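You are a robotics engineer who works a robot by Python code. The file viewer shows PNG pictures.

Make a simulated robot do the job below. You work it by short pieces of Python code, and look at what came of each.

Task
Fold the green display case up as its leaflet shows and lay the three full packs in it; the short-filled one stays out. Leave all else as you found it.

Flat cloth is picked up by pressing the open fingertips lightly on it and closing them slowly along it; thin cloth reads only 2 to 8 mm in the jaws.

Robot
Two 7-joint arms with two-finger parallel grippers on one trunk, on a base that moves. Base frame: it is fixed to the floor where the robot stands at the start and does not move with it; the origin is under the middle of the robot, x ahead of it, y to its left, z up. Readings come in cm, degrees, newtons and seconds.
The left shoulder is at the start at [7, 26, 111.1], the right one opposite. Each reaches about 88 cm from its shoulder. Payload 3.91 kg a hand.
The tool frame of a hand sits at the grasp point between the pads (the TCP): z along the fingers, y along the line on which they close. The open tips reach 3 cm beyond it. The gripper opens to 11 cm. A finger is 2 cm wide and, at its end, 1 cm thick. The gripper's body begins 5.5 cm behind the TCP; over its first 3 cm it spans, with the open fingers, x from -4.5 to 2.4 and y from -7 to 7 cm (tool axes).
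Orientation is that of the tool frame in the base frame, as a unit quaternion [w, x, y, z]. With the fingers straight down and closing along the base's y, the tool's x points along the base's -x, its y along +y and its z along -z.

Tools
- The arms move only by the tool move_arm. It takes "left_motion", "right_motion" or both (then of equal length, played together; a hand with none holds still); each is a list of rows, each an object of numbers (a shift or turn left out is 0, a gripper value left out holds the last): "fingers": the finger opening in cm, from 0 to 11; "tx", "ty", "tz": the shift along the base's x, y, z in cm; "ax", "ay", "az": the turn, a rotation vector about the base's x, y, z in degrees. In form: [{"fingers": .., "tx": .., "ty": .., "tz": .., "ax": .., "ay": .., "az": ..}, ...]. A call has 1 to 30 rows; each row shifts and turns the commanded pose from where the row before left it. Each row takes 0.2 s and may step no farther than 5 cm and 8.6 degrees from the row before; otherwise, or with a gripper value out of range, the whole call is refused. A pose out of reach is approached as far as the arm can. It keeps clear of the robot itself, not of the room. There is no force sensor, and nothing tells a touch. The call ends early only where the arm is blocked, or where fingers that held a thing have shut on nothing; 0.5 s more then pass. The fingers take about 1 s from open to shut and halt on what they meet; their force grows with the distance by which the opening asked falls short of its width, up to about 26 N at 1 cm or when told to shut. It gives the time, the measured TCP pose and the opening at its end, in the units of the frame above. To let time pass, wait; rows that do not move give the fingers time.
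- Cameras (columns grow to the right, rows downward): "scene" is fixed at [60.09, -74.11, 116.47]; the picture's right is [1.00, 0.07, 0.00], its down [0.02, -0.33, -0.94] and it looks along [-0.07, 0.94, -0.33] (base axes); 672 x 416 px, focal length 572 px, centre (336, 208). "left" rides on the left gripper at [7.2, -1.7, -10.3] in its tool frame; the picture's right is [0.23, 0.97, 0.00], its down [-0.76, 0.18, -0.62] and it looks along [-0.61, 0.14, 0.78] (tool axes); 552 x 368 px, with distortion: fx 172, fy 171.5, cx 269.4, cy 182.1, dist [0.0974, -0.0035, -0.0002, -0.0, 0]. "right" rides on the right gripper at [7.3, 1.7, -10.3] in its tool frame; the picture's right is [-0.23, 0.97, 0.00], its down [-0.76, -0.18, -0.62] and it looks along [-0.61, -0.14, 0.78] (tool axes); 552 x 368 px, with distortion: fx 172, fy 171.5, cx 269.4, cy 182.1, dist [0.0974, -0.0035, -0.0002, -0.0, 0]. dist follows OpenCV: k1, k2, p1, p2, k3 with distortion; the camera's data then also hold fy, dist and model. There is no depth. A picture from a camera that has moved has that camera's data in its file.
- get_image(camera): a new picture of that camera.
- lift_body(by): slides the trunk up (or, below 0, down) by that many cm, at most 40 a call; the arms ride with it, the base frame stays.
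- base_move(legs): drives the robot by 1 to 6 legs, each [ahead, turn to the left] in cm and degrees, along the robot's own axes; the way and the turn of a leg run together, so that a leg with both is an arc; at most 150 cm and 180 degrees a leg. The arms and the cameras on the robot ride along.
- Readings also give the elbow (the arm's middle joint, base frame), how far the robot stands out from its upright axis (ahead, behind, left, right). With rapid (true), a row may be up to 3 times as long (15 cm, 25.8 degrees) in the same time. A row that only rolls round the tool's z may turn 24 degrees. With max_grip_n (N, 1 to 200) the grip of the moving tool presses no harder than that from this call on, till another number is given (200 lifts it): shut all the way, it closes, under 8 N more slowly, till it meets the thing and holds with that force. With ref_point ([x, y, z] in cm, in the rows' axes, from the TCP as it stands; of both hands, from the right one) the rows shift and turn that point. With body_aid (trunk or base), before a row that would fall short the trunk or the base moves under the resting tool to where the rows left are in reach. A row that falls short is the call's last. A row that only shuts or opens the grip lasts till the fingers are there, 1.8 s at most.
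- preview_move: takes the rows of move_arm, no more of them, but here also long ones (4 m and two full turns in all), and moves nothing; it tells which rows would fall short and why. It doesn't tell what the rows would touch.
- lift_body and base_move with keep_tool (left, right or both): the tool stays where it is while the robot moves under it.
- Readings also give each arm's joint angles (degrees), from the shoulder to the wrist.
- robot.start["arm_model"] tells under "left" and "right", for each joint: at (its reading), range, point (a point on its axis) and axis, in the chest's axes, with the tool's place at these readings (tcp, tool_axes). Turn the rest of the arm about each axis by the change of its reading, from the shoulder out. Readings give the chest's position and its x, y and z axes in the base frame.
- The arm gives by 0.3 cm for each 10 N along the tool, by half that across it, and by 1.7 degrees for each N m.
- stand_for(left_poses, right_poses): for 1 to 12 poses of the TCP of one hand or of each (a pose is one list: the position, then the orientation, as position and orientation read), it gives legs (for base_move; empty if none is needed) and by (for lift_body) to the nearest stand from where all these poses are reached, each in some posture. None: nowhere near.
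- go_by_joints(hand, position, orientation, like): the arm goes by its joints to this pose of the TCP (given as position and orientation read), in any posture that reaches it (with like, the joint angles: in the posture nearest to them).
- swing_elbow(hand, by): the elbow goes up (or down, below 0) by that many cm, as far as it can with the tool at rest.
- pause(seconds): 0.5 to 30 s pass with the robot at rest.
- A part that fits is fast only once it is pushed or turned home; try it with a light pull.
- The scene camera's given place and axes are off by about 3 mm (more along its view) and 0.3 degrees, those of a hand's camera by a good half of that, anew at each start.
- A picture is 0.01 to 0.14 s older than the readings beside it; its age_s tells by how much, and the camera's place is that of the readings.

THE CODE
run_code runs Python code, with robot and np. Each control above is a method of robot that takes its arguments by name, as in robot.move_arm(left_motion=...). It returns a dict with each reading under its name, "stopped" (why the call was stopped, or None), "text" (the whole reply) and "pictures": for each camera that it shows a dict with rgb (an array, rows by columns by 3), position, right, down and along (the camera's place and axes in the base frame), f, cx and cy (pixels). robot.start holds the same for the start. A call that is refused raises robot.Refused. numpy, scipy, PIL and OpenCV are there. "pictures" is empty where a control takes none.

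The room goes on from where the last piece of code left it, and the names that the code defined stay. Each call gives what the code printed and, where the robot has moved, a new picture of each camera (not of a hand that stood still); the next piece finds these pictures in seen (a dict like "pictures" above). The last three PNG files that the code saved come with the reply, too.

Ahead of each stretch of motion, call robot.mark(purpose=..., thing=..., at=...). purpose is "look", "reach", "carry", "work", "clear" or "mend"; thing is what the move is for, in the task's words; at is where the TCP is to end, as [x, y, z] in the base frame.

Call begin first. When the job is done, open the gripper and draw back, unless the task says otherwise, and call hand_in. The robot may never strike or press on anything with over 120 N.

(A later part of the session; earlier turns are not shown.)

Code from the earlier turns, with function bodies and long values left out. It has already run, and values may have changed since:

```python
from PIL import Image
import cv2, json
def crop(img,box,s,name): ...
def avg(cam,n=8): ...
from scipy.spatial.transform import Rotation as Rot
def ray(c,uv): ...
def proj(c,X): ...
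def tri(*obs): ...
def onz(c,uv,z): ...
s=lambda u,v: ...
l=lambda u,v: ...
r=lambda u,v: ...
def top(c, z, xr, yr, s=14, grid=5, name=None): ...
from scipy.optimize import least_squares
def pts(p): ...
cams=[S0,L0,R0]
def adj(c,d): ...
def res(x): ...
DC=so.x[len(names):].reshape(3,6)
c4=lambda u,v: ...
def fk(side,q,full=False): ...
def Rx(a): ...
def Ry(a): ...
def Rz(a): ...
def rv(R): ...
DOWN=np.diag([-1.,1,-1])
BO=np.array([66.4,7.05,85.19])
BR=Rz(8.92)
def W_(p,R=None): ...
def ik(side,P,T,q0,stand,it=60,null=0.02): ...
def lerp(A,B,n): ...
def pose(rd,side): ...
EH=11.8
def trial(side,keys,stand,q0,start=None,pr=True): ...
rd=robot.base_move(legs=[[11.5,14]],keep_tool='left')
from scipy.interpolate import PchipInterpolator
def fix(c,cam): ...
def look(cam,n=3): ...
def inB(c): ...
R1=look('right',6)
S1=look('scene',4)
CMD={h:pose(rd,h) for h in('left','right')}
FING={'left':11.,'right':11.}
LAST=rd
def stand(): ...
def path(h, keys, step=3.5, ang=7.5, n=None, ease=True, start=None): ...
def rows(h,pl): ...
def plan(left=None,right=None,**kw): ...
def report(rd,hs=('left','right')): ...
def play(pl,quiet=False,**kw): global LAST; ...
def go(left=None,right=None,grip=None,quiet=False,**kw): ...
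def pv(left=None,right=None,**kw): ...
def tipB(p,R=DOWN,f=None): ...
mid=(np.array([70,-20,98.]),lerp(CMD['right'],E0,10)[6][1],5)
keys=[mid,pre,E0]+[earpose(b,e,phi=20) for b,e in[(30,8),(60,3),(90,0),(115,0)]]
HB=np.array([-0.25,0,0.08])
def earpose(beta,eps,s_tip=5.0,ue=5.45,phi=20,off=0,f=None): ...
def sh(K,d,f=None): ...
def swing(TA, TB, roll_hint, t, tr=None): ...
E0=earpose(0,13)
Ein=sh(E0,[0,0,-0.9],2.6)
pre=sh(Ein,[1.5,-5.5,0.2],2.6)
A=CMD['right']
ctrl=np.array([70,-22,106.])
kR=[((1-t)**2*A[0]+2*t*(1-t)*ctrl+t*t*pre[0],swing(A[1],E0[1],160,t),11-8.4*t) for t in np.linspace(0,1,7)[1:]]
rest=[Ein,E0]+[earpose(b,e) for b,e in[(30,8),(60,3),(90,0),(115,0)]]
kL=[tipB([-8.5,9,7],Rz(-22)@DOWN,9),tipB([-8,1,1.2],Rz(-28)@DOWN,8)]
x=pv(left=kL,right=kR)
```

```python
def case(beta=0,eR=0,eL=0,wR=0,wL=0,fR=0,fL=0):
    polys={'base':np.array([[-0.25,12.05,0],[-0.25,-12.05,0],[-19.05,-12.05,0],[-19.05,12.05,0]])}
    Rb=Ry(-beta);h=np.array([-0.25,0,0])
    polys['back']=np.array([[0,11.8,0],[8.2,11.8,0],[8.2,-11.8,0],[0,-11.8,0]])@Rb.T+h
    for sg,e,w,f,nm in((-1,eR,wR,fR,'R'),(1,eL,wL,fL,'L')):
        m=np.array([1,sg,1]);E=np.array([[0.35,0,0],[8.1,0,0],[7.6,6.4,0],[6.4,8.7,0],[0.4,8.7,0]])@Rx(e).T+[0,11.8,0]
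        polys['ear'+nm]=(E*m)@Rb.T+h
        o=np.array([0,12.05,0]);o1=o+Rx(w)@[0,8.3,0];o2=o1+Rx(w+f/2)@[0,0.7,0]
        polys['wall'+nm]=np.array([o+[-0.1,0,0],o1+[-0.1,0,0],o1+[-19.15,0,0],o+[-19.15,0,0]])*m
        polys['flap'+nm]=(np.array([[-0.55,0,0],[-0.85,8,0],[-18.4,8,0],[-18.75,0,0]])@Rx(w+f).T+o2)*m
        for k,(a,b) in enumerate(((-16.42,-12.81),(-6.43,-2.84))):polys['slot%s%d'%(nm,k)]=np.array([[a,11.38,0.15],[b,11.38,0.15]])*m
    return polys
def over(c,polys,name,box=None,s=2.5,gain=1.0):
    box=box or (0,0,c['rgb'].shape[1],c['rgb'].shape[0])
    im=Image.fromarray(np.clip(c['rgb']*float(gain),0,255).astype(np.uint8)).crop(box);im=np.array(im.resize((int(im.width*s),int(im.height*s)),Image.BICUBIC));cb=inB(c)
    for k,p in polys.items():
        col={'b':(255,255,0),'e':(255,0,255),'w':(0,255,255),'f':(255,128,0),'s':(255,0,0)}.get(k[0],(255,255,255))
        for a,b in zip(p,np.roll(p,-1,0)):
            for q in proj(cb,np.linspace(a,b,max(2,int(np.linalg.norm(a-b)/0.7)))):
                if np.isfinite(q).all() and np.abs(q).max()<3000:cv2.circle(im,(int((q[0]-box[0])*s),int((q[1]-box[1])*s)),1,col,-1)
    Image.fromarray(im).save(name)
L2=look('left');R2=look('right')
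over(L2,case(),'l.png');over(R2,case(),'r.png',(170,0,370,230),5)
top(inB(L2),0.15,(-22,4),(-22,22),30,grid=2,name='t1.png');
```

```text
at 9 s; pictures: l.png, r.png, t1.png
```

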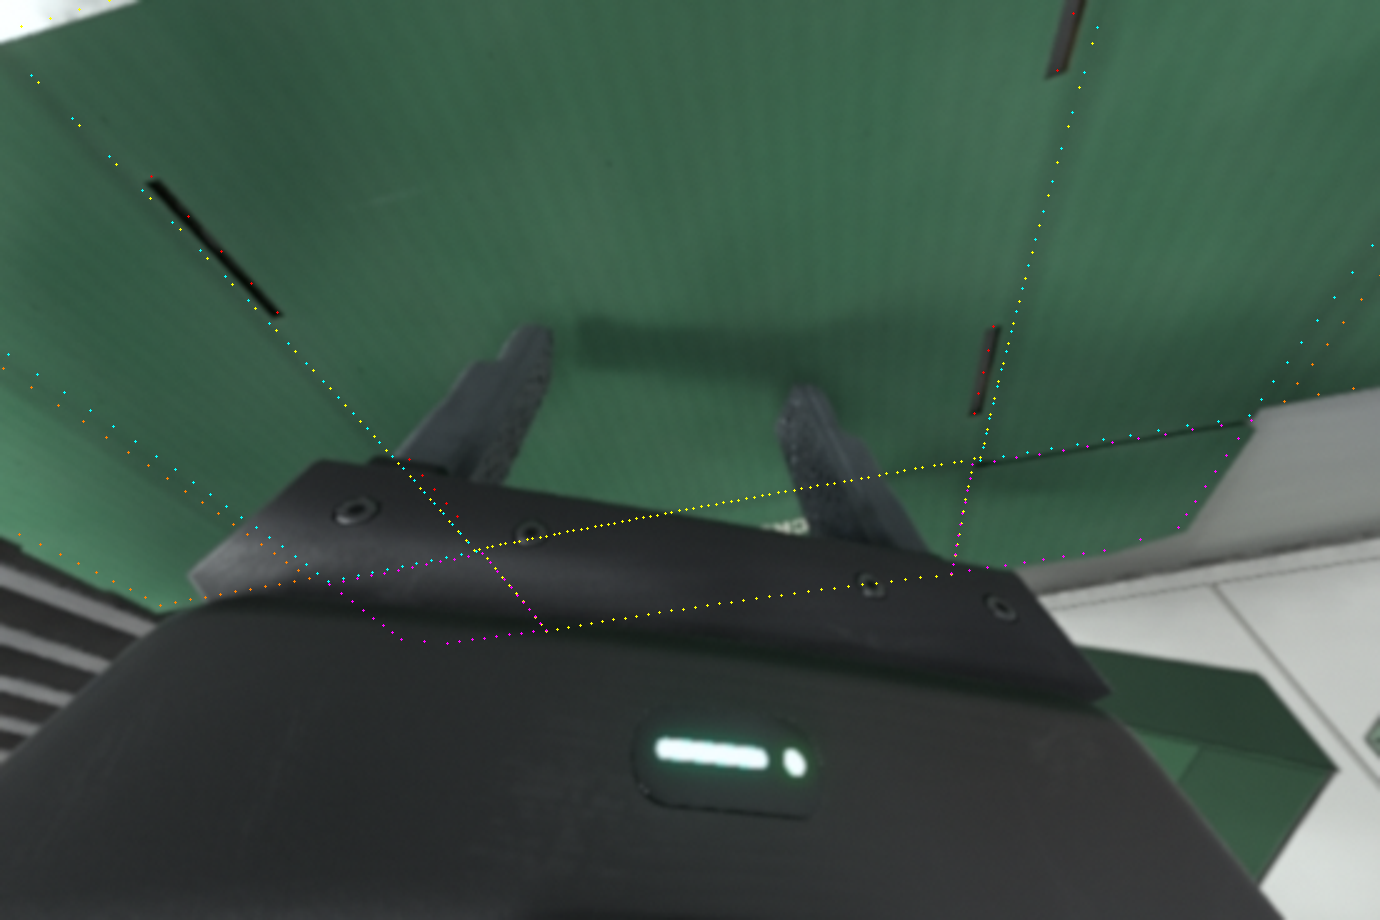

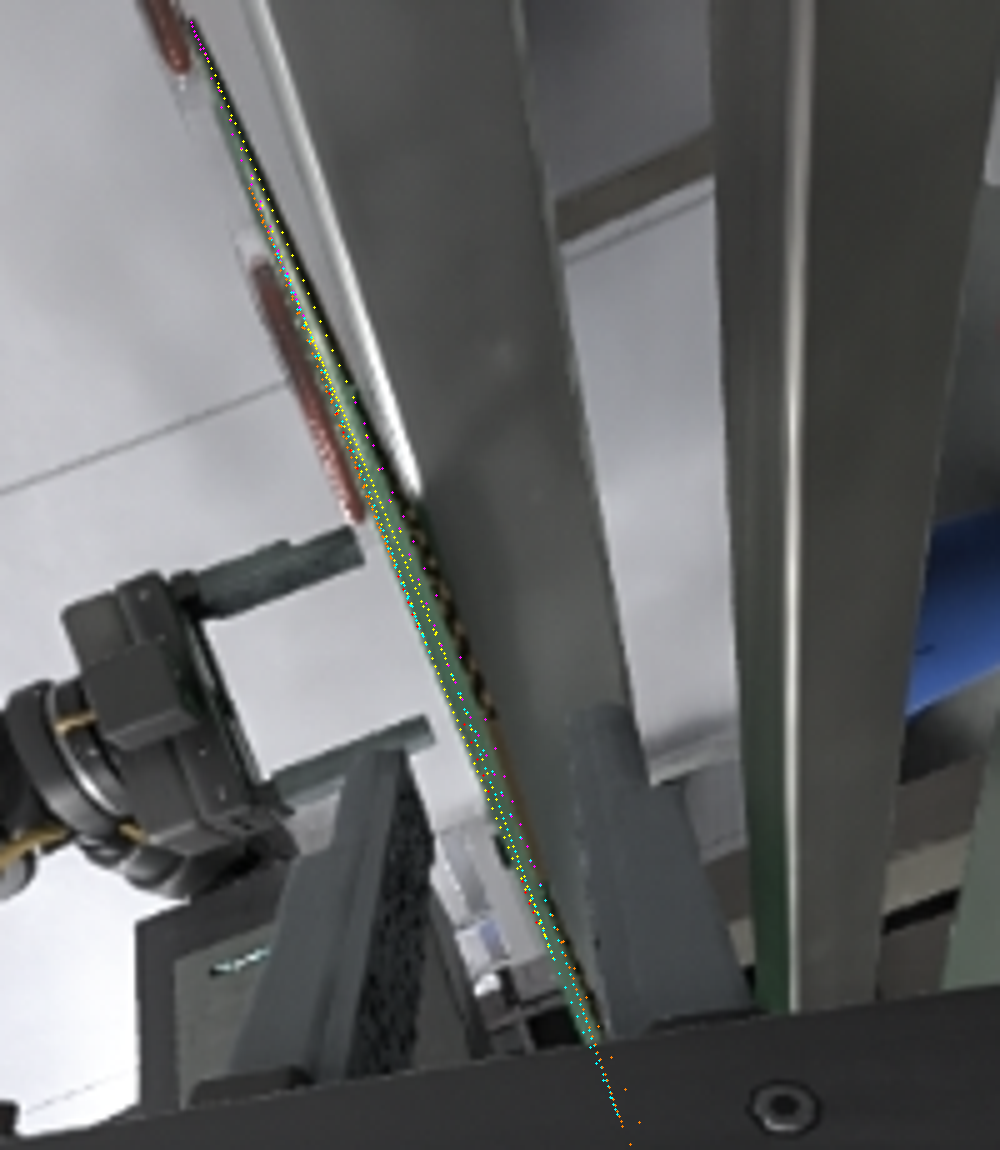

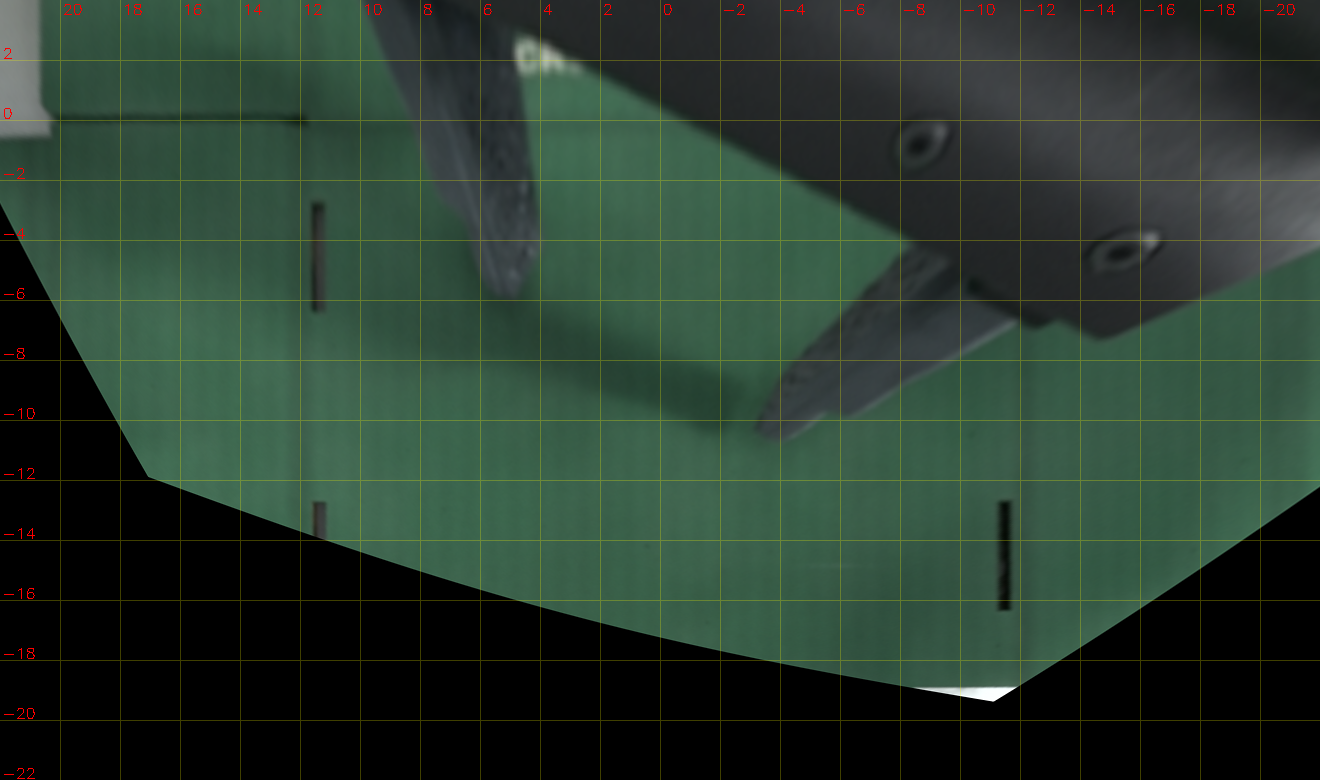

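```python
def sync(*hs):
    for h in hs:CMD[h]=(pose(LAST,h)[0],CMD[h][1])
sync('left','right')
robot.mark(purpose='reach',thing='green display case: hold the base down, pinch the right ear',at=E0[0].round(1).tolist())
go(left=[tipB([-8.1,0.66,-0.4],Rz(-28)@DOWN,8)],right=[sh(Ein,[0,-0.1,-0.1])],step=1.5)
go(right=[sh(earpose(1,13),[0,0,-0.05],0)],n=5,grip=20)
```

```text
t 11.1 stopped: None chest z 111.28
  left tcp [58.26  6.45 88.25] tipB [-8.12  0.66  0.06] errB [-0.03  0.01  0.46] rot [-0.22 -0.29 -0.03] gap 8.1 q [ 110.  -11. -112.   90.  -64.   20.  158.] elb [ 48.  27. 123.]
  right tcp [ 75.4  -11.34  86.07] tipB [  5.01 -16.82   0.24] errB [-0.19 -0.03  0.12] rot [-0.14  0.11 -0.01] gap 2.61 q [  82.   34. -112.   45.  -47.   92.  -67.] elb [ 60. -33. 106.]
t 12.2 stopped: None chest z 111.26
  right tcp [ 75.54 -11.11  87.08] tipB [  5.2  -16.61   1.23] errB [0.02 0.08 0.07] rot [-0.19 -0.11  0.05] gap 0.22 q [  83.   35. -111.   47.  -48.   90.  -67.] elb [ 61. -33. 106.]
at 12 s; pictures: scene, right, left
```

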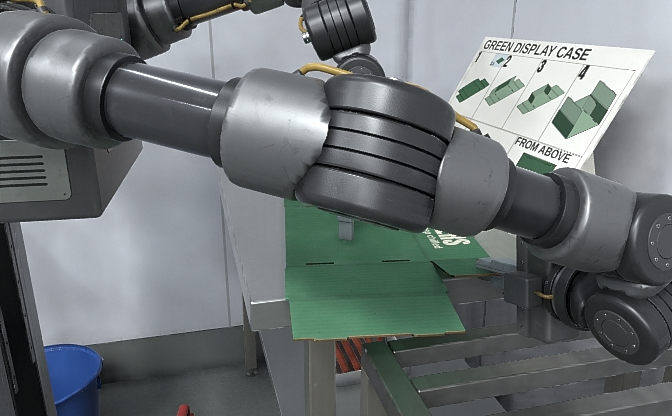

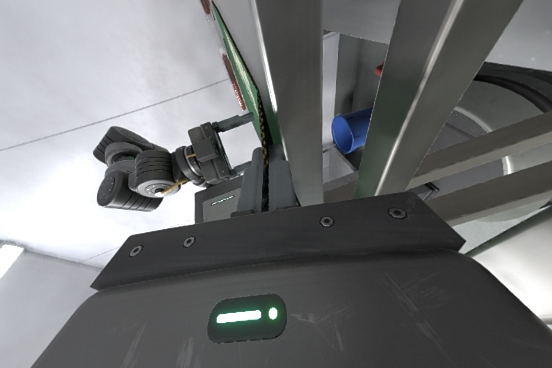

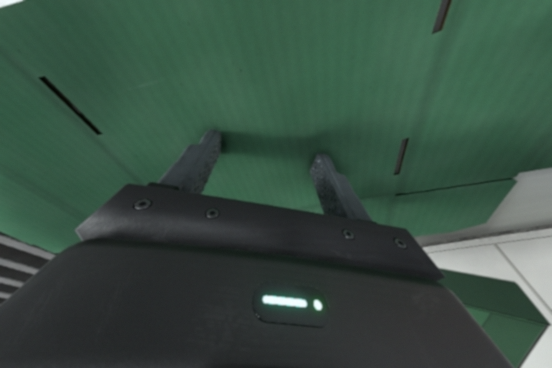

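```python
ks=[earpose(b,13*max(0,1-b/80)) for b in range(10,91,10)]
x=pv(right=ks,ang=5.5)
if 'every row' in x['text']:
    robot.mark(purpose='work',thing='green display case: fold the back wall up',at=ks[-1][0].round(1).tolist())
    rd=go(right=ks,ang=5.5);report(rd,['left'])
    over(look('left'),case(90),'l.png');over(look('right'),case(90),'r.png')
```

```text
20 rows: every row is in reach
t 16.7 stopped: None chest z 111.27
  right tcp [ 69.23 -12.24  91.76] tipB [ -0.2  -16.68   5.53] errB [-0.03  0.12  0.01] rot [-0.19  0.19  0.01] gap 0.22 q [  82.   64.  -95.   98.  -23.   45. -120.] elb [ 51. -50. 108.]
t 16.7 stopped: None chest z 111.27
  left tcp [58.19  6.43 88.43] tipB [-8.21  0.63  0.24] errB [-0.11  0.    0.64] rot [-0.62 -0.04 -0.26] gap 8.1 q [ 111.  -11. -112.   90.  -64.   20.  158.] elb [ 48.  27. 123.]
at 17 s; pictures: scene, right, l.png, r.png
```

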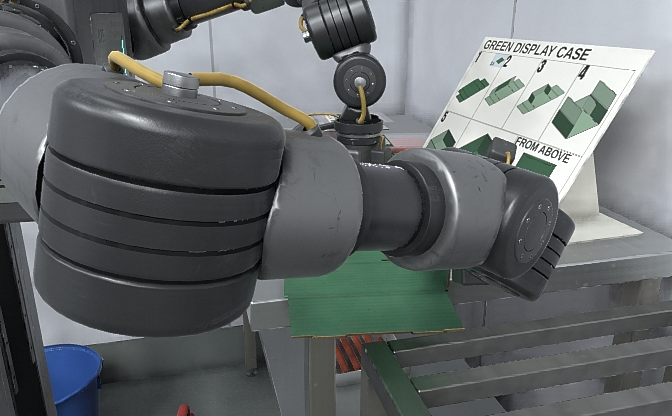

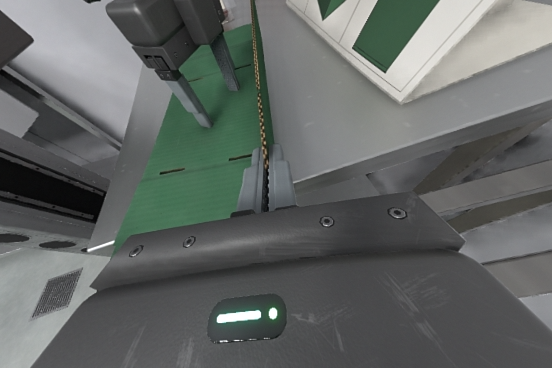

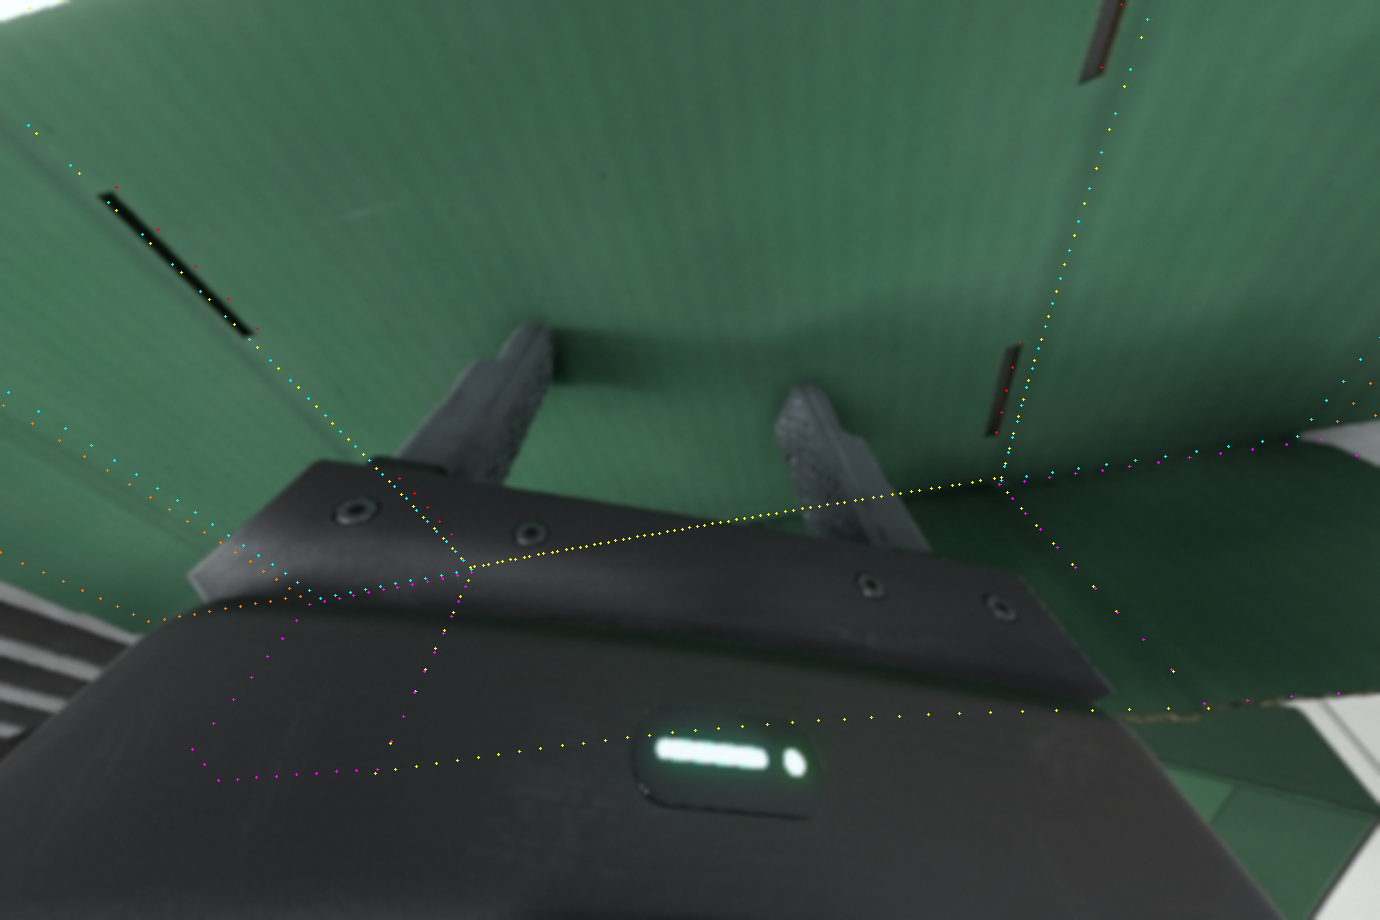

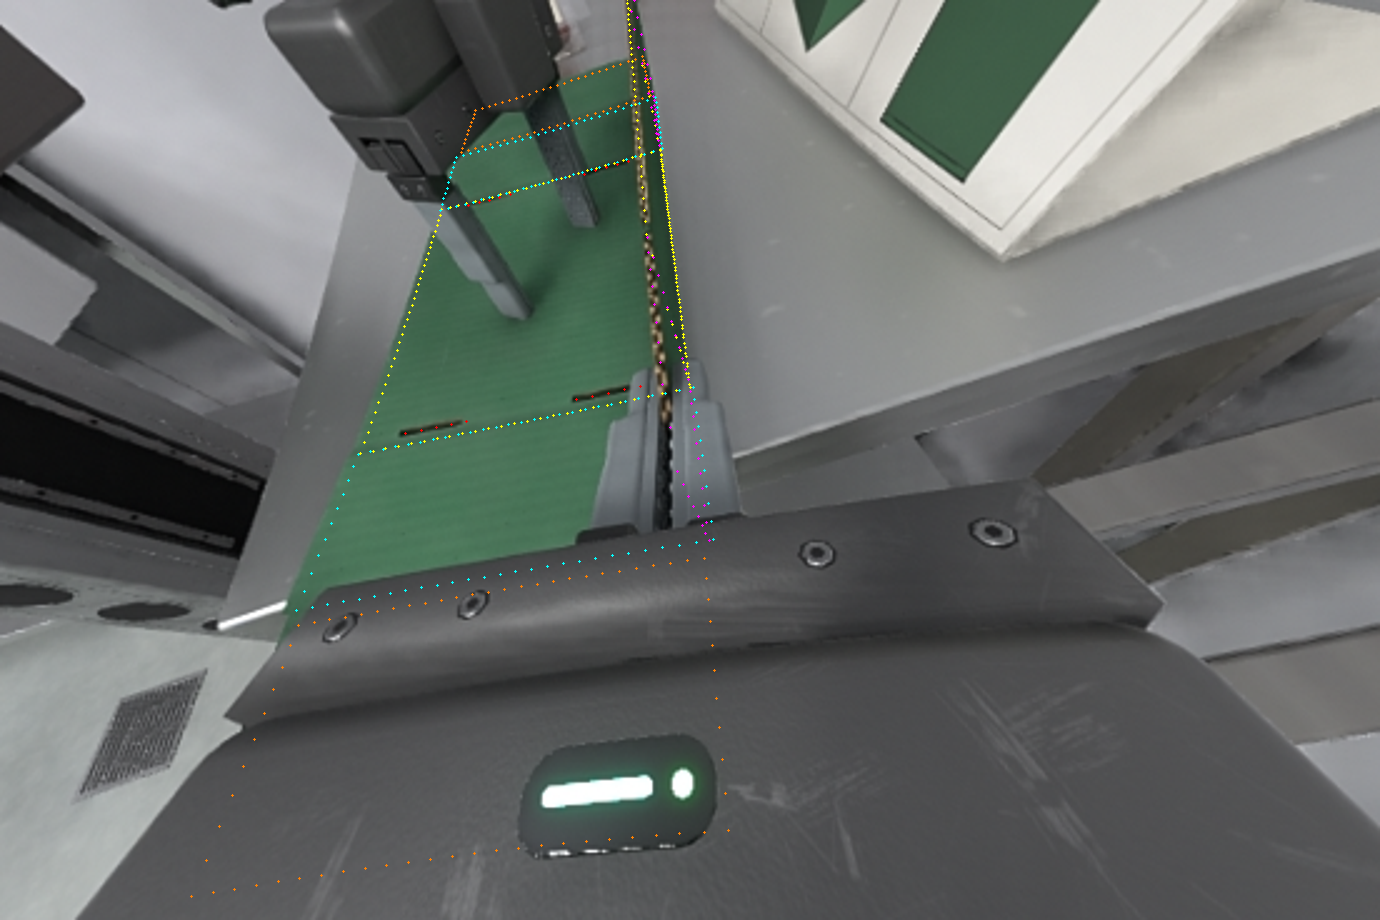

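```python
dz=[0,0,-0.22]
ks=[sh(earpose(b,0),dz) for b in (98,107,115)]
k2=[sh(earpose(108,0),dz,0),sh(earpose(100,0),dz,1.5),sh(earpose(90,0),dz,4)]
x=pv(right=ks+k2,ang=5.5)
if 'every row' in x['text']:
    robot.mark(purpose='work',thing='green display case: set the back wall crease',at=k2[-1][0].round(1).tolist())
    rd=go(right=ks,ang=5);report(rd,['left'])
    Rov=look('right',1)
    rd=go(right=k2,ang=5);report(rd,['left'])
    over(Rov,case(115),'r0.png')
    over(look('left'),case(90),'l.png');R3=look('right');over(R3,case(90),'r.png')
```

```text
12 rows: every row is in reach
t 18.8 stopped: None chest z 111.37
  right tcp [ 66.6  -12.79  91.09] tipB [ -2.46 -16.81   4.96] errB [ 0.04 -0.01  0.14] rot [-0.16  0.08  0.21] gap 0.24 q [  77.   71.  -96.  109.  -14.   33. -142.] elb [ 47. -53. 108.]
t 18.8 stopped: None chest z 111.37
  left tcp [58.07  6.35 88.25] tipB [-8.33  0.58  0.06] errB [-0.24 -0.06  0.46] rot [-0.29 -0.14 -0.37] gap 8.1 q [ 111.  -11. -112.   90.  -64.   20.  158.] elb [ 48.  27. 123.]
t 21.5 stopped: None chest z 111.37
  right tcp [ 69.27 -12.4   91.58] tipB [ -0.18 -16.84   5.37] errB [-0.01 -0.04  0.05] rot [ 0.09  0.1  -0.03] gap 3.98 q [  80.   64.  -94.   98.  -24.   45. -121.] elb [ 51. -50. 108.]
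t 21.5 stopped: None chest z 111.37
  left tcp [58.05  6.35 88.22] tipB [-8.34  0.59  0.03] errB [-0.26 -0.06  0.43] rot [-0.22 -0.29 -0.15] gap 8.09 q [ 110.  -11. -112.   90.  -64.   20.  158.] elb [ 48.  27. 123.]
at 22 s; pictures: scene, right, r0.png, l.png, r.png
```

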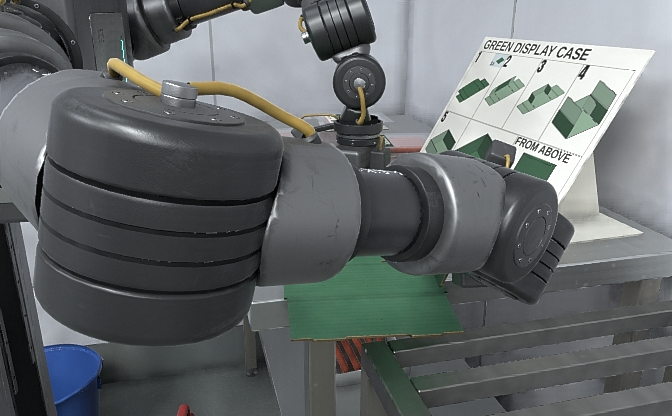

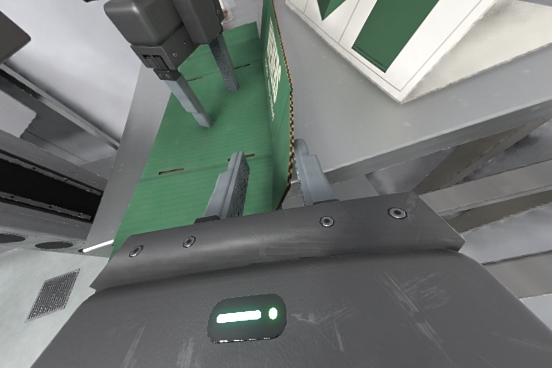

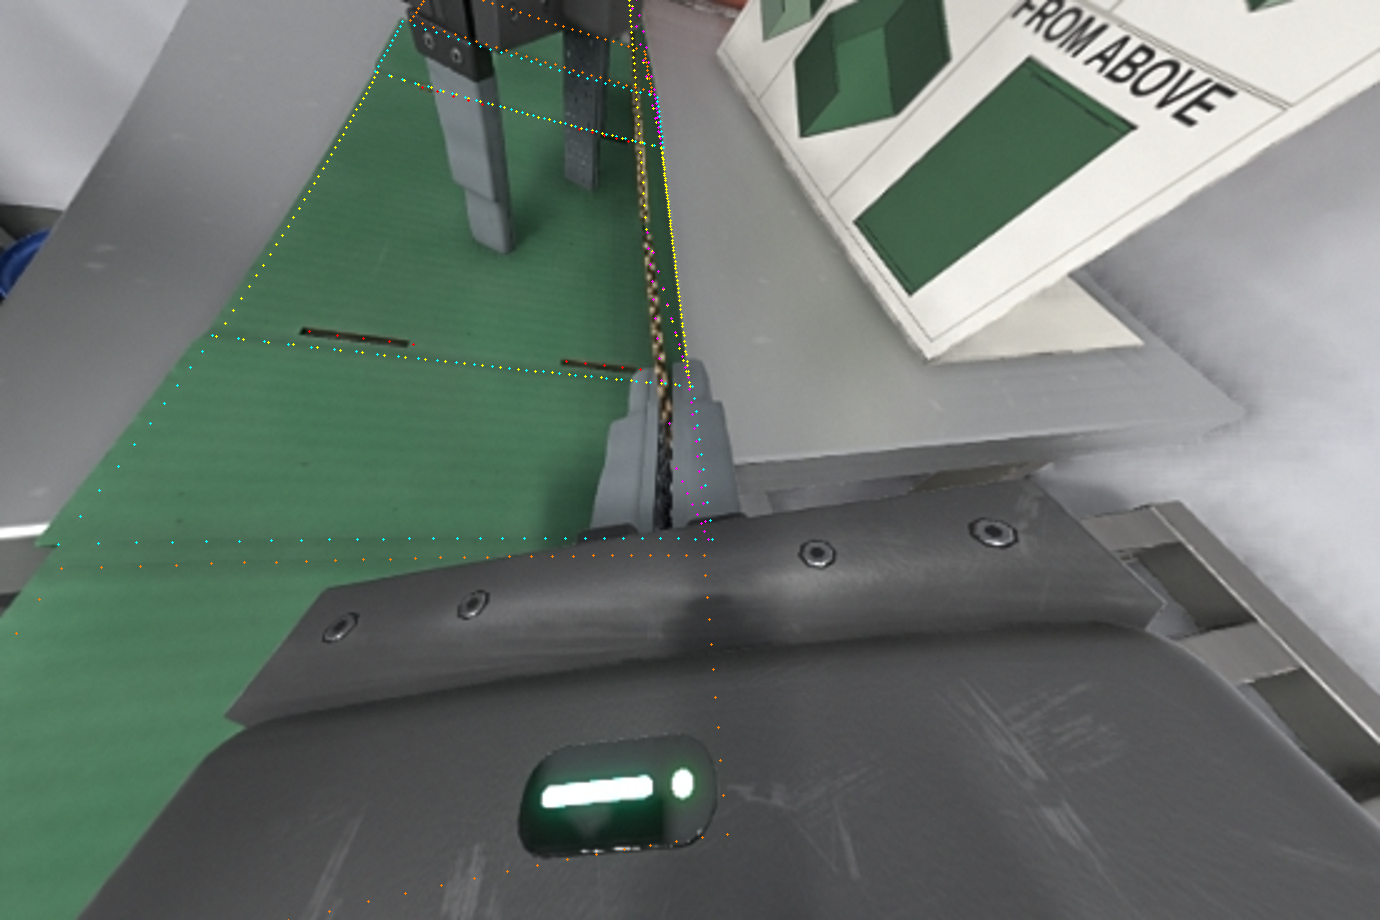

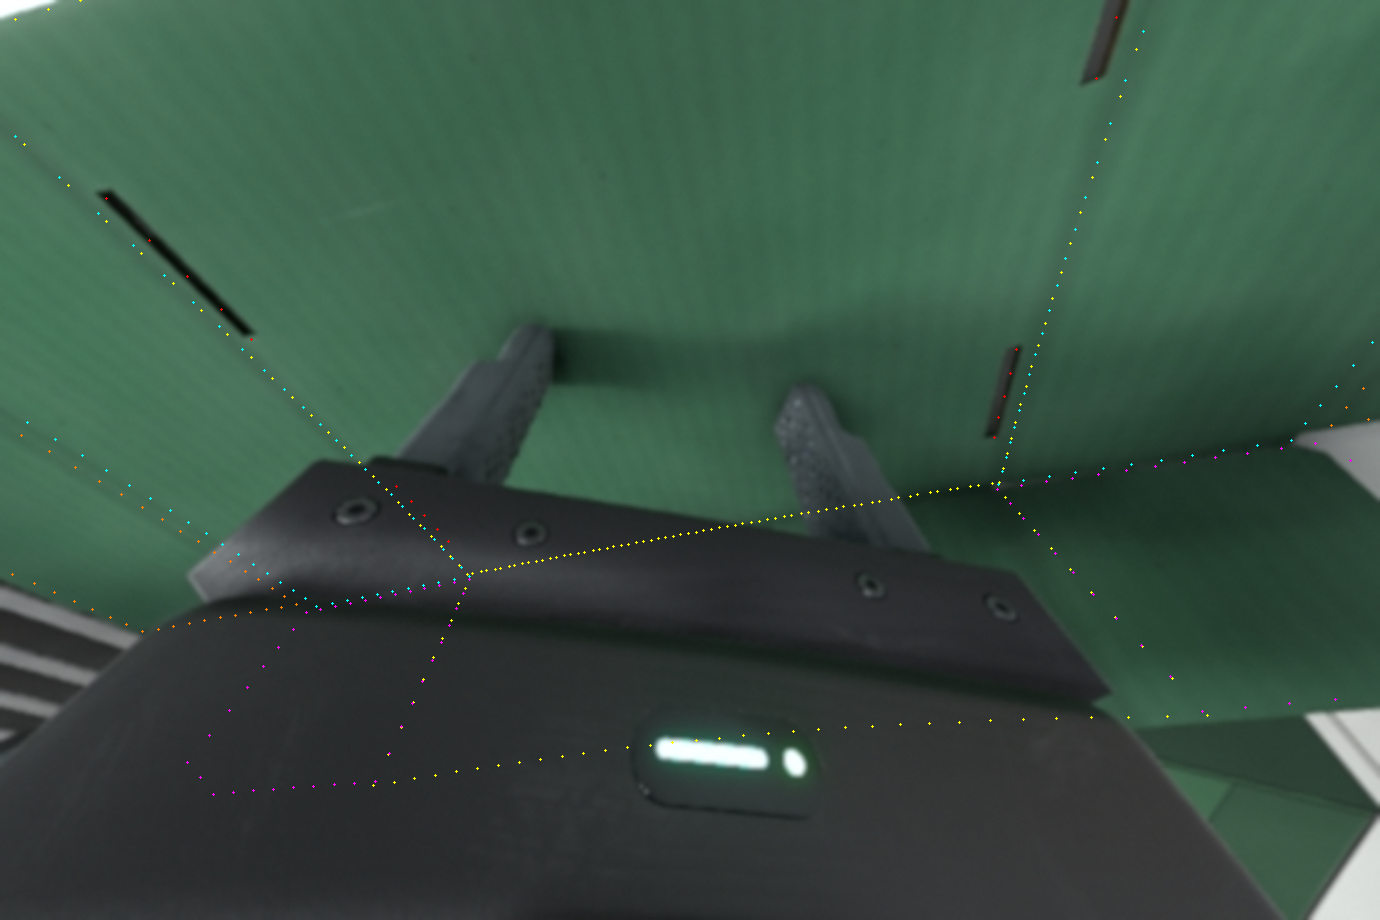

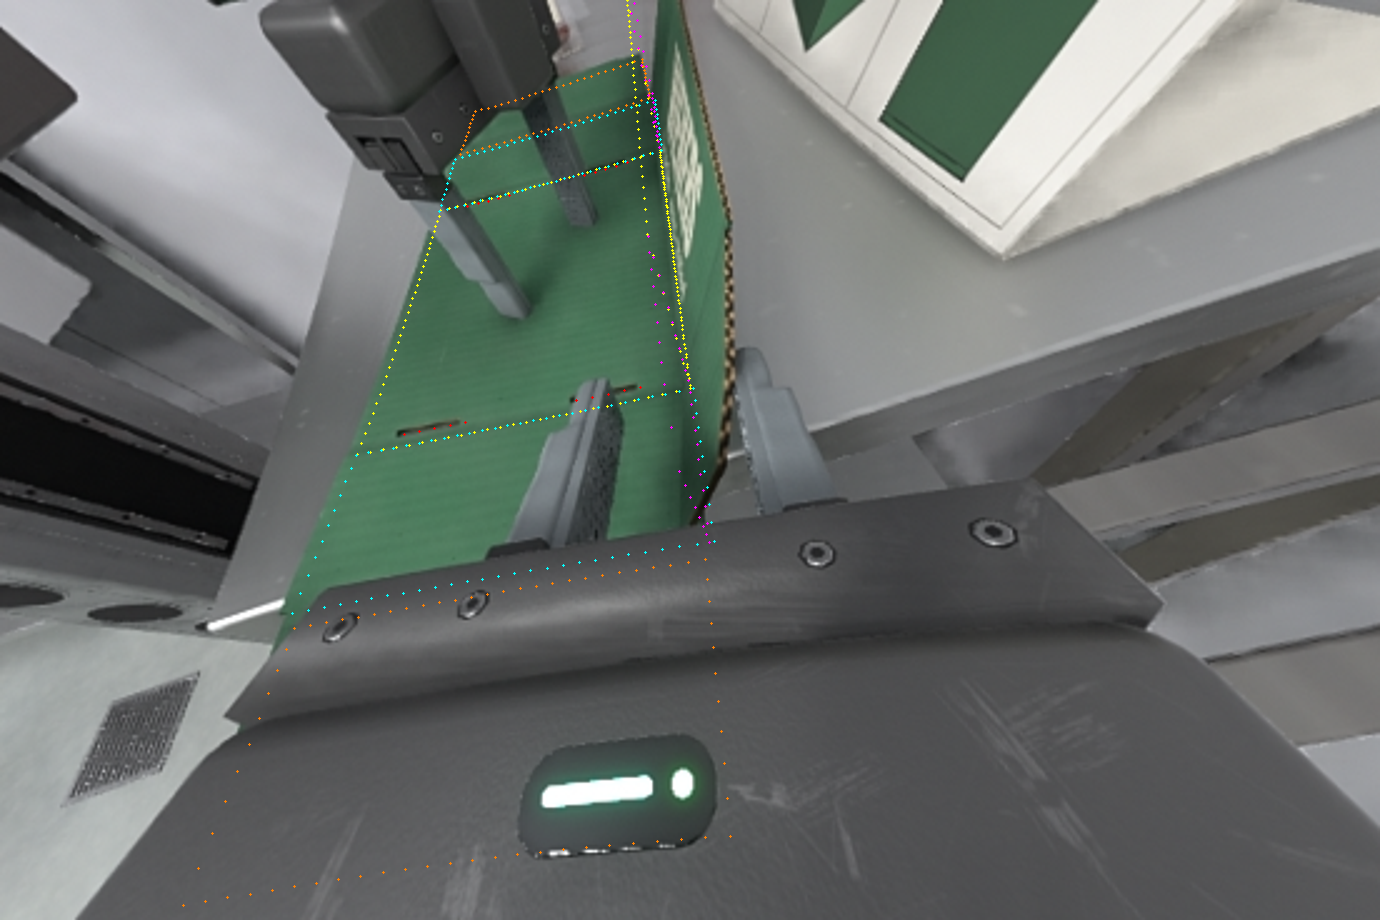

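```python
def fingers(h,rd=None):
    rd=rd or LAST;P,T=pose(rd,h);g=rd[h+'_finger_gap']/2;o={}
    for sg in(1,-1):
        q=np.array([[1,sg*g,3],[-1,sg*g,3],[-1,sg*g,-4],[1,sg*g,-4]])@T.T+P
        o['p%s%d'%(h,sg)]=(q-BO)@BR
    return o
def onp(c,uv,ax,val):
    o,d=ray(inB(c),uv);return (o+d*(val-o[ax])/d[ax]).round(2)
print(onp(R3,l(728,228),1,-11.8),onp(R3,l(728,228),2,7.8),onp(R3,l(682,5),2,7.8),onp(R3,l(730,400),2,7.4),onp(R3,l(722,468),2,6.4))
over(R3,{**case(71,8),**fingers('right')},'r.png',(200,0,360,230),5)
crop(R3['rgb'],(250,110,340,220),9,'a.png')
```

```text
[  2.53 -11.8    7.66] [  2.52 -12.03   7.8 ] [2.75 8.41 7.8 ] [  1.53 -19.09   7.4 ] [  0.97 -20.62   6.4 ]
at 22 s; pictures: r.png, a.png
```

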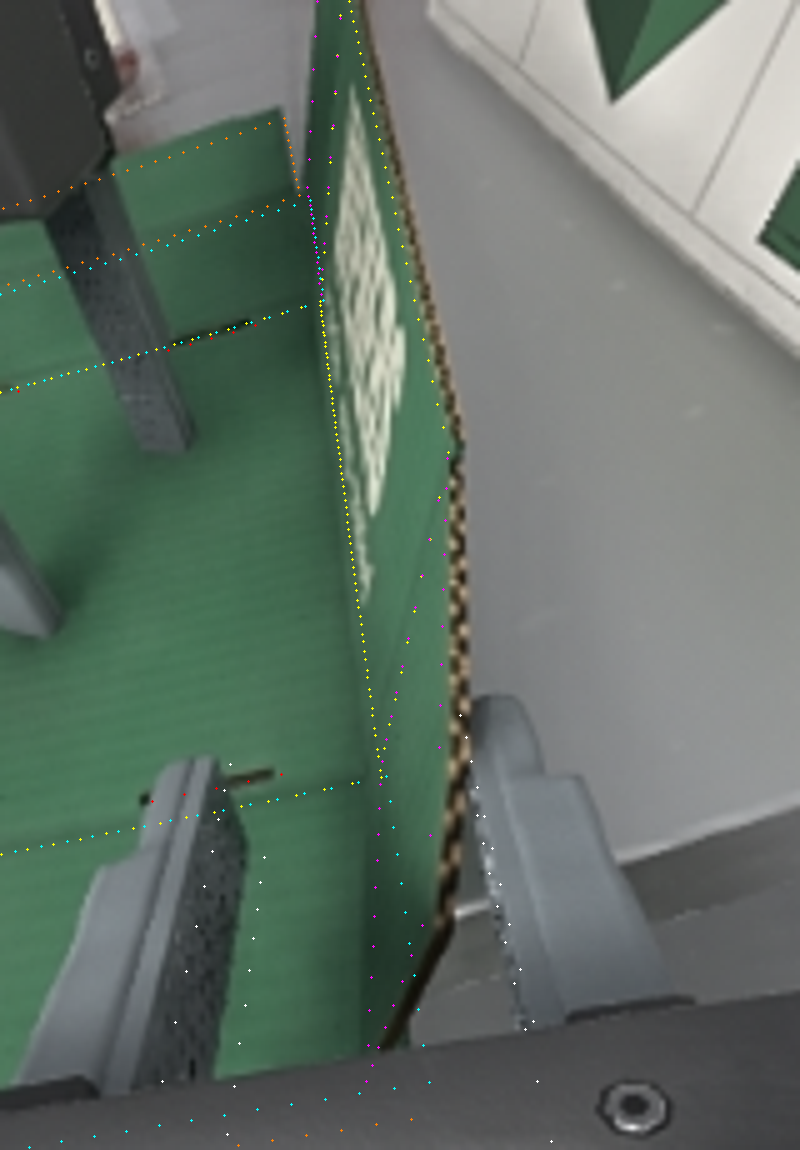

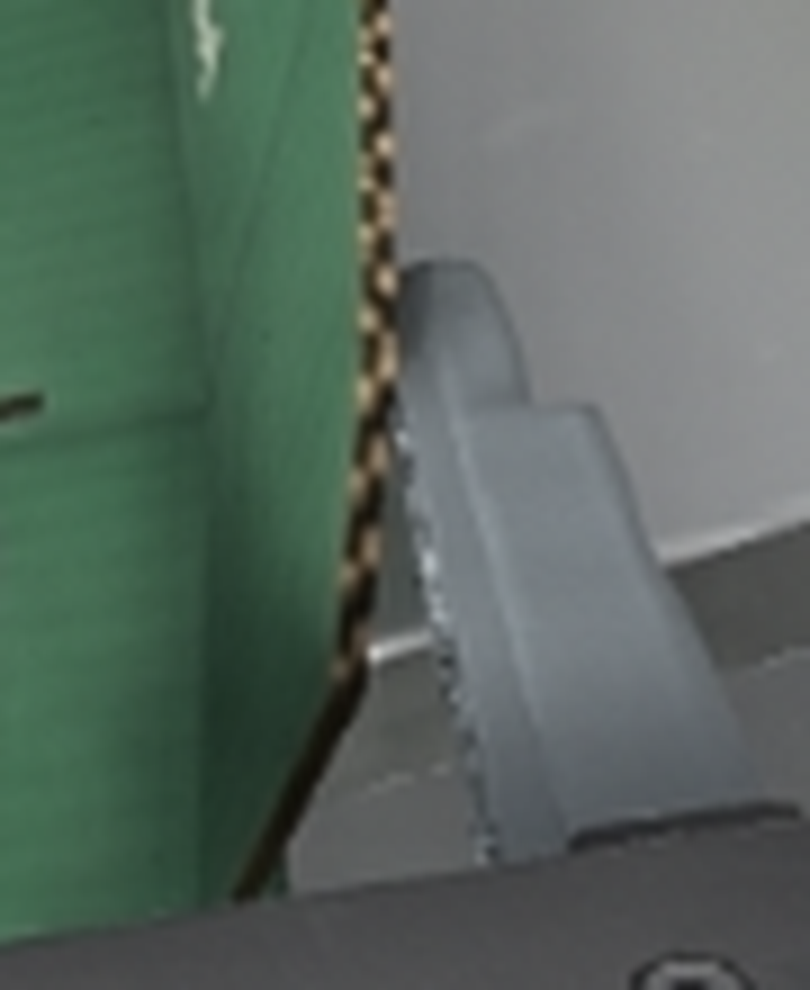

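```python
BO=BO+BR@np.array([-0.12,-0.03,0])
def earpt(sg,beta,eps,h,s,off):
    p=Rx(eps)@np.array([h,s,-off])+[0,11.8,0]
    return Ry(-beta)@(p*[1,sg,1])+[-0.25,0,0]
def Rpush(beta,eps,h,s,phi,g):
    a=np.radians(phi);z=np.array([0,np.cos(a),-np.sin(a)]);x=np.array([0,np.sin(a),np.cos(a)]);T=np.c_[x,np.cross(z,x),z]
    p=earpt(-1,beta,eps,h,s,0.15+0.45*abs(np.cos(np.radians(eps))))
    return W_(p-3*z-0.9*x-np.array([g/2+0.5,0,0]),T)+(g,)
ks=[Rpush(*a) for a in[(74,25,5.8,5.3,24,4),(75,45,5.2,5.8,29,4),(72,65,4.7,6,34,4),(68,85,4.3,6,39,4),(65,105,4,6.2,43,3),(62,125,4,6.4,45,2),(60,140,4,6.5,45,1.5),(59,150,4,6.5,45,1.5)]]
for k in ks:print(BR.T@(k[0]+3*k[1][:,2]-BO))
x=pv(right=ks,step=1.2)
if 'every row' in x['text']:
    robot.mark(purpose='work',thing='green display case: fold the right ear in',at=ks[-1][0].round(1).tolist())
    rd=go(right=ks,step=1.2);report(rd,['left'])
    L4=look('left');over(L4,case(59,150),'l.png');R4=look('right');over(R4,case(59,150),'r.png')
```

```text
[ -2.82 -17.21   5.23]
[ -5.05 -16.67   5.21]
[ -6.33 -15.15   5.36]
[ -6.67 -13.08   5.52]
[ -6.05 -11.07   5.53]
[-4.71 -9.1   5.47]
[-3.45 -7.78  5.11]
[-2.63 -7.08  4.71]
18 rows: every row is in reach
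t 25.4 stopped: None chest z 111.24
  right tcp [65.12 -2.42 92.25] tipB [-2.62 -7.    4.95] errB [0.01 0.07 0.23] rot [0.21 0.11 0.09] gap 1.42 q [  93.   50.  -94.  111.  -45.   18. -107.] elb [ 57. -42. 112.]
t 25.4 stopped: None chest z 111.24
  left tcp [58.05  6.36 88.22] tipB [-8.22  0.64  0.03] errB [-0.26 -0.05  0.43] rot [-0.07 -0.22 -0.15] gap 8.09 q [ 111.  -11. -112.   90.  -64.   20.  158.] elb [ 48.  27. 123.]
at 25 s; pictures: scene, right, l.png, r.png
```

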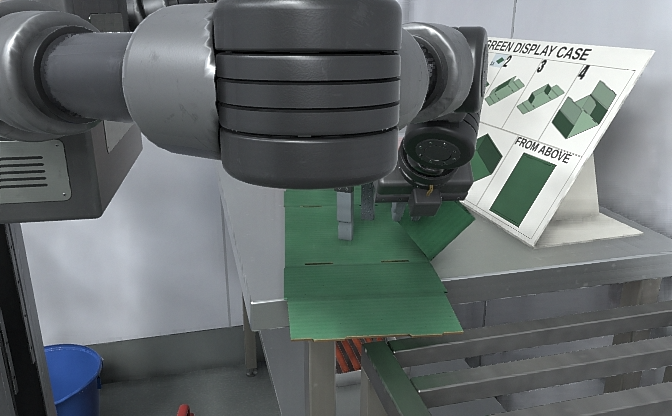

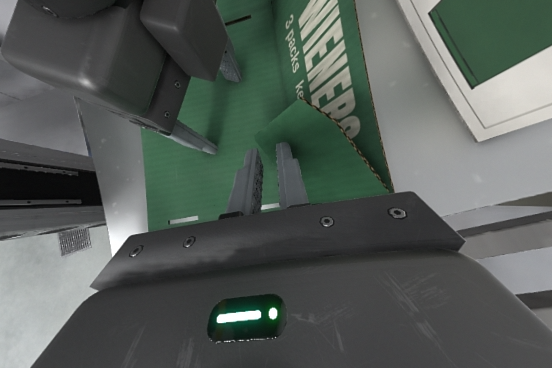

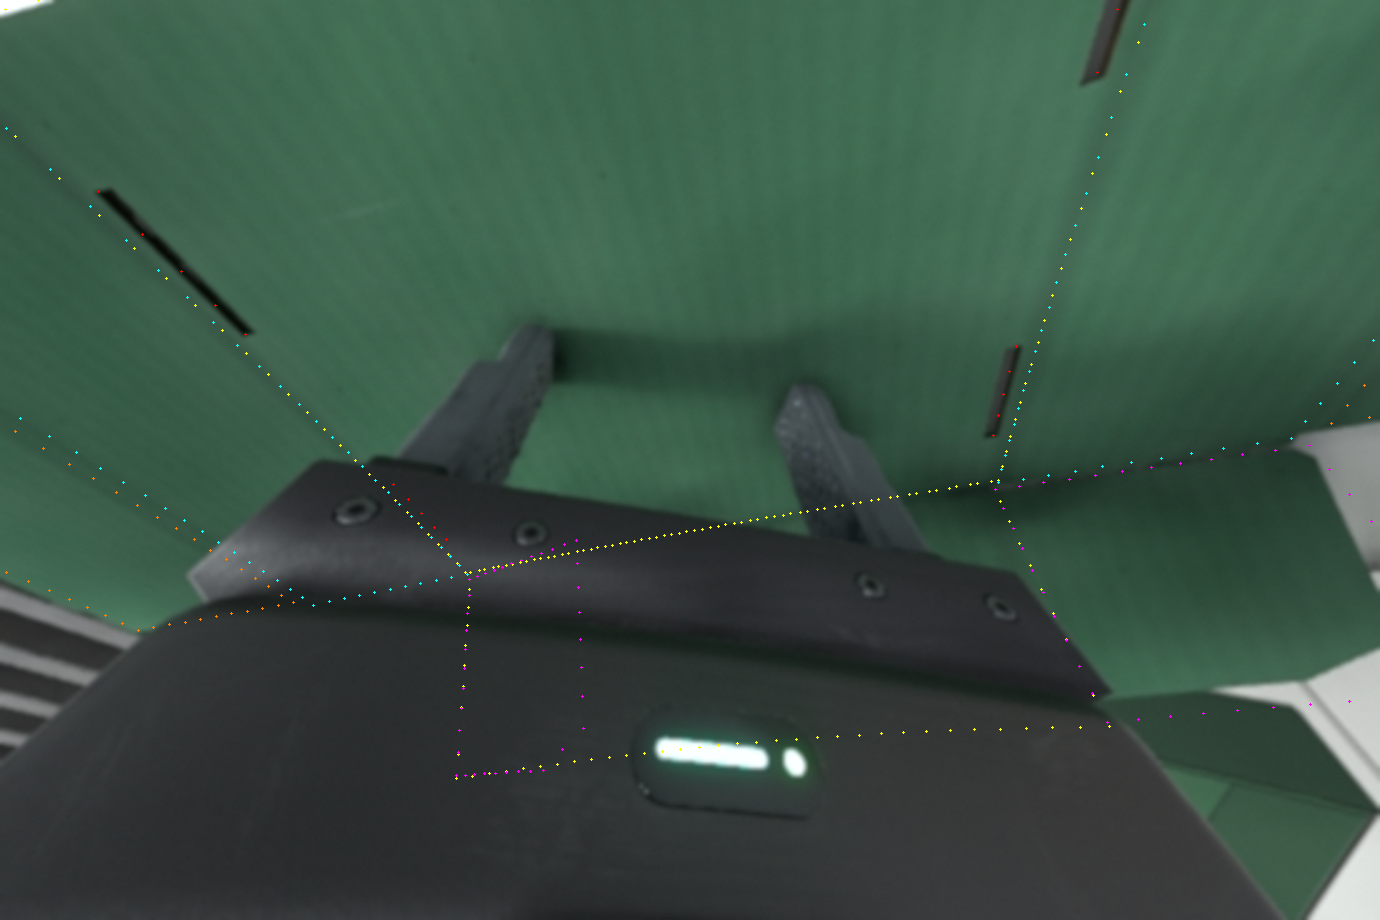

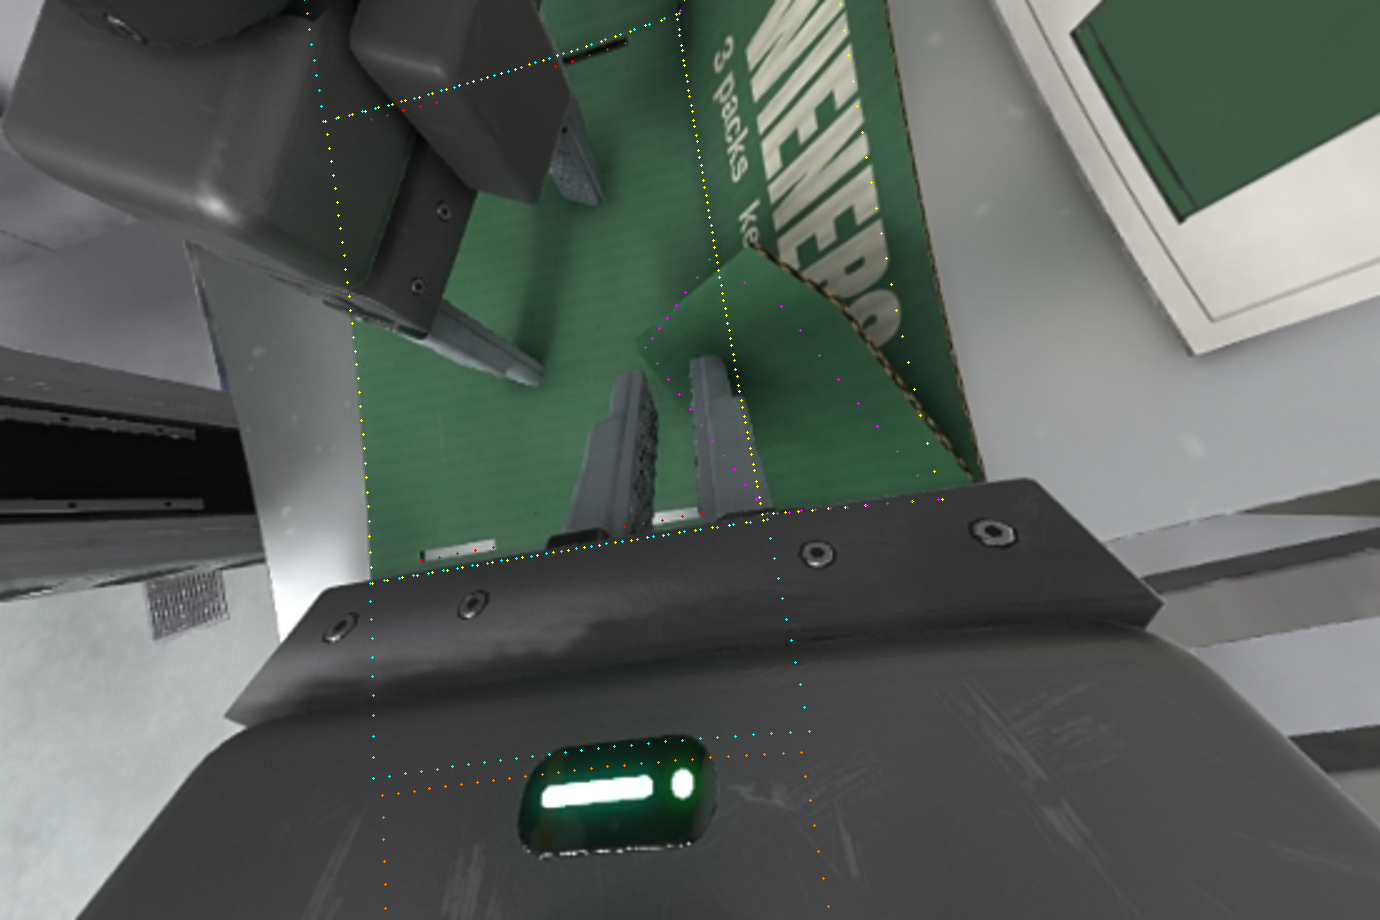

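```python
def fitcase(obs,free,**fixed):
    # obs: (camera, panel, corner or (corner,corner), uv)
    ks=list(free)
    def f(x):
        d=dict(zip(ks,x));sft=np.array([d.pop('du',0),d.pop('dv',0),d.pop('dw',0)]);Q=Rz(d.pop('dth',0))@Rx(d.pop('dro',0))@Ry(d.pop('dpi',0));P=case(**d,**fixed);out=[]
        for c,pn,i,uv in obs:
            o,dd=ray(inB(c),uv);X=P[pn]@Q.T+sft
            if isinstance(i,int):out+=list(np.cross(X[i]-o,dd))
            else:
                n=np.cross(X[i[1]]-X[i[0]],dd);out.append((X[i[0]]-o)@n/np.linalg.norm(n))
        return out
    so=least_squares(f,[free[k] for k in ks]);print({k:round(float(v),2) for k,v in zip(ks,so.x)},'res',so.fun.round(2));return dict(zip(ks,so.x))
fitcase([(R4,'earR',4,l(640,347)),(R4,'earR',3,l(754,244)),(R4,'earR',2,l(844,309)),(R4,'back',(1,2),l(887,2)),(R4,'back',(1,2),l(931,260))],dict(beta=55,eR=140));
```

```text
{'beta': 45.51, 'eR': 143.64} res [ 0.06  0.09  0.03  0.31  0.03  0.06 -0.02 -0.03 -0.02 -0.15 -0.05]
at 25 s; pictures: none, as the robot has not moved
```

```python
k1=Rpush(42,156,3.3,6.8,45,1.5)
k2=[Rpush(48,125,3.8,6.5,45,1.5),Rpush(52,95,4.2,6.3,47,1.5),sh(Rpush(52,70,4.6,6.3,50,1.5),[0,-1.5,0.8])]
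for k in [k1]+k2:print(BR.T@(k[0]+3*k[1][:,2]-BO))
go(right=[k1],n=3)
R5=look('right',2);over(R5,case(42,156),'r0.png')
robot.mark(purpose='clear',thing='green display case: right ear',at=k2[-1][0].round(1).tolist())
go(right=k2,step=1.8)
L6=look('left');over(L6,case(55,85),'l.png');R6=look('right');over(R6,case(55,85),'r.png')
```

```text
[-1.24 -6.45  4.01]
[-3.09 -9.04  5.91]
[ -3.87 -12.1    6.57]
[ -3.25 -16.43   7.43]
t 26.3 stopped: None chest z 111.24
  right tcp [66.35 -1.56 91.55] tipB [-1.28 -6.34  4.24] errB [-0.02  0.11  0.23] rot [0.14 0.2  0.12] gap 1.41 q [  92.   48.  -95.  108.  -44.   18. -108.] elb [ 57. -41. 112.]
t 28.5 stopped: None chest z 111.23
  right tcp [ 65.85 -11.56  95.05] tipB [ -3.3  -16.33   7.57] errB [-0.06  0.09  0.13] rot [ 0.3  -0.11 -0.15] gap 1.43 q [  99.   60.  -94.  112.  -56.   26. -113.] elb [ 53. -48. 115.]
at 29 s; pictures: scene, right, r0.png, l.png, r.png
```

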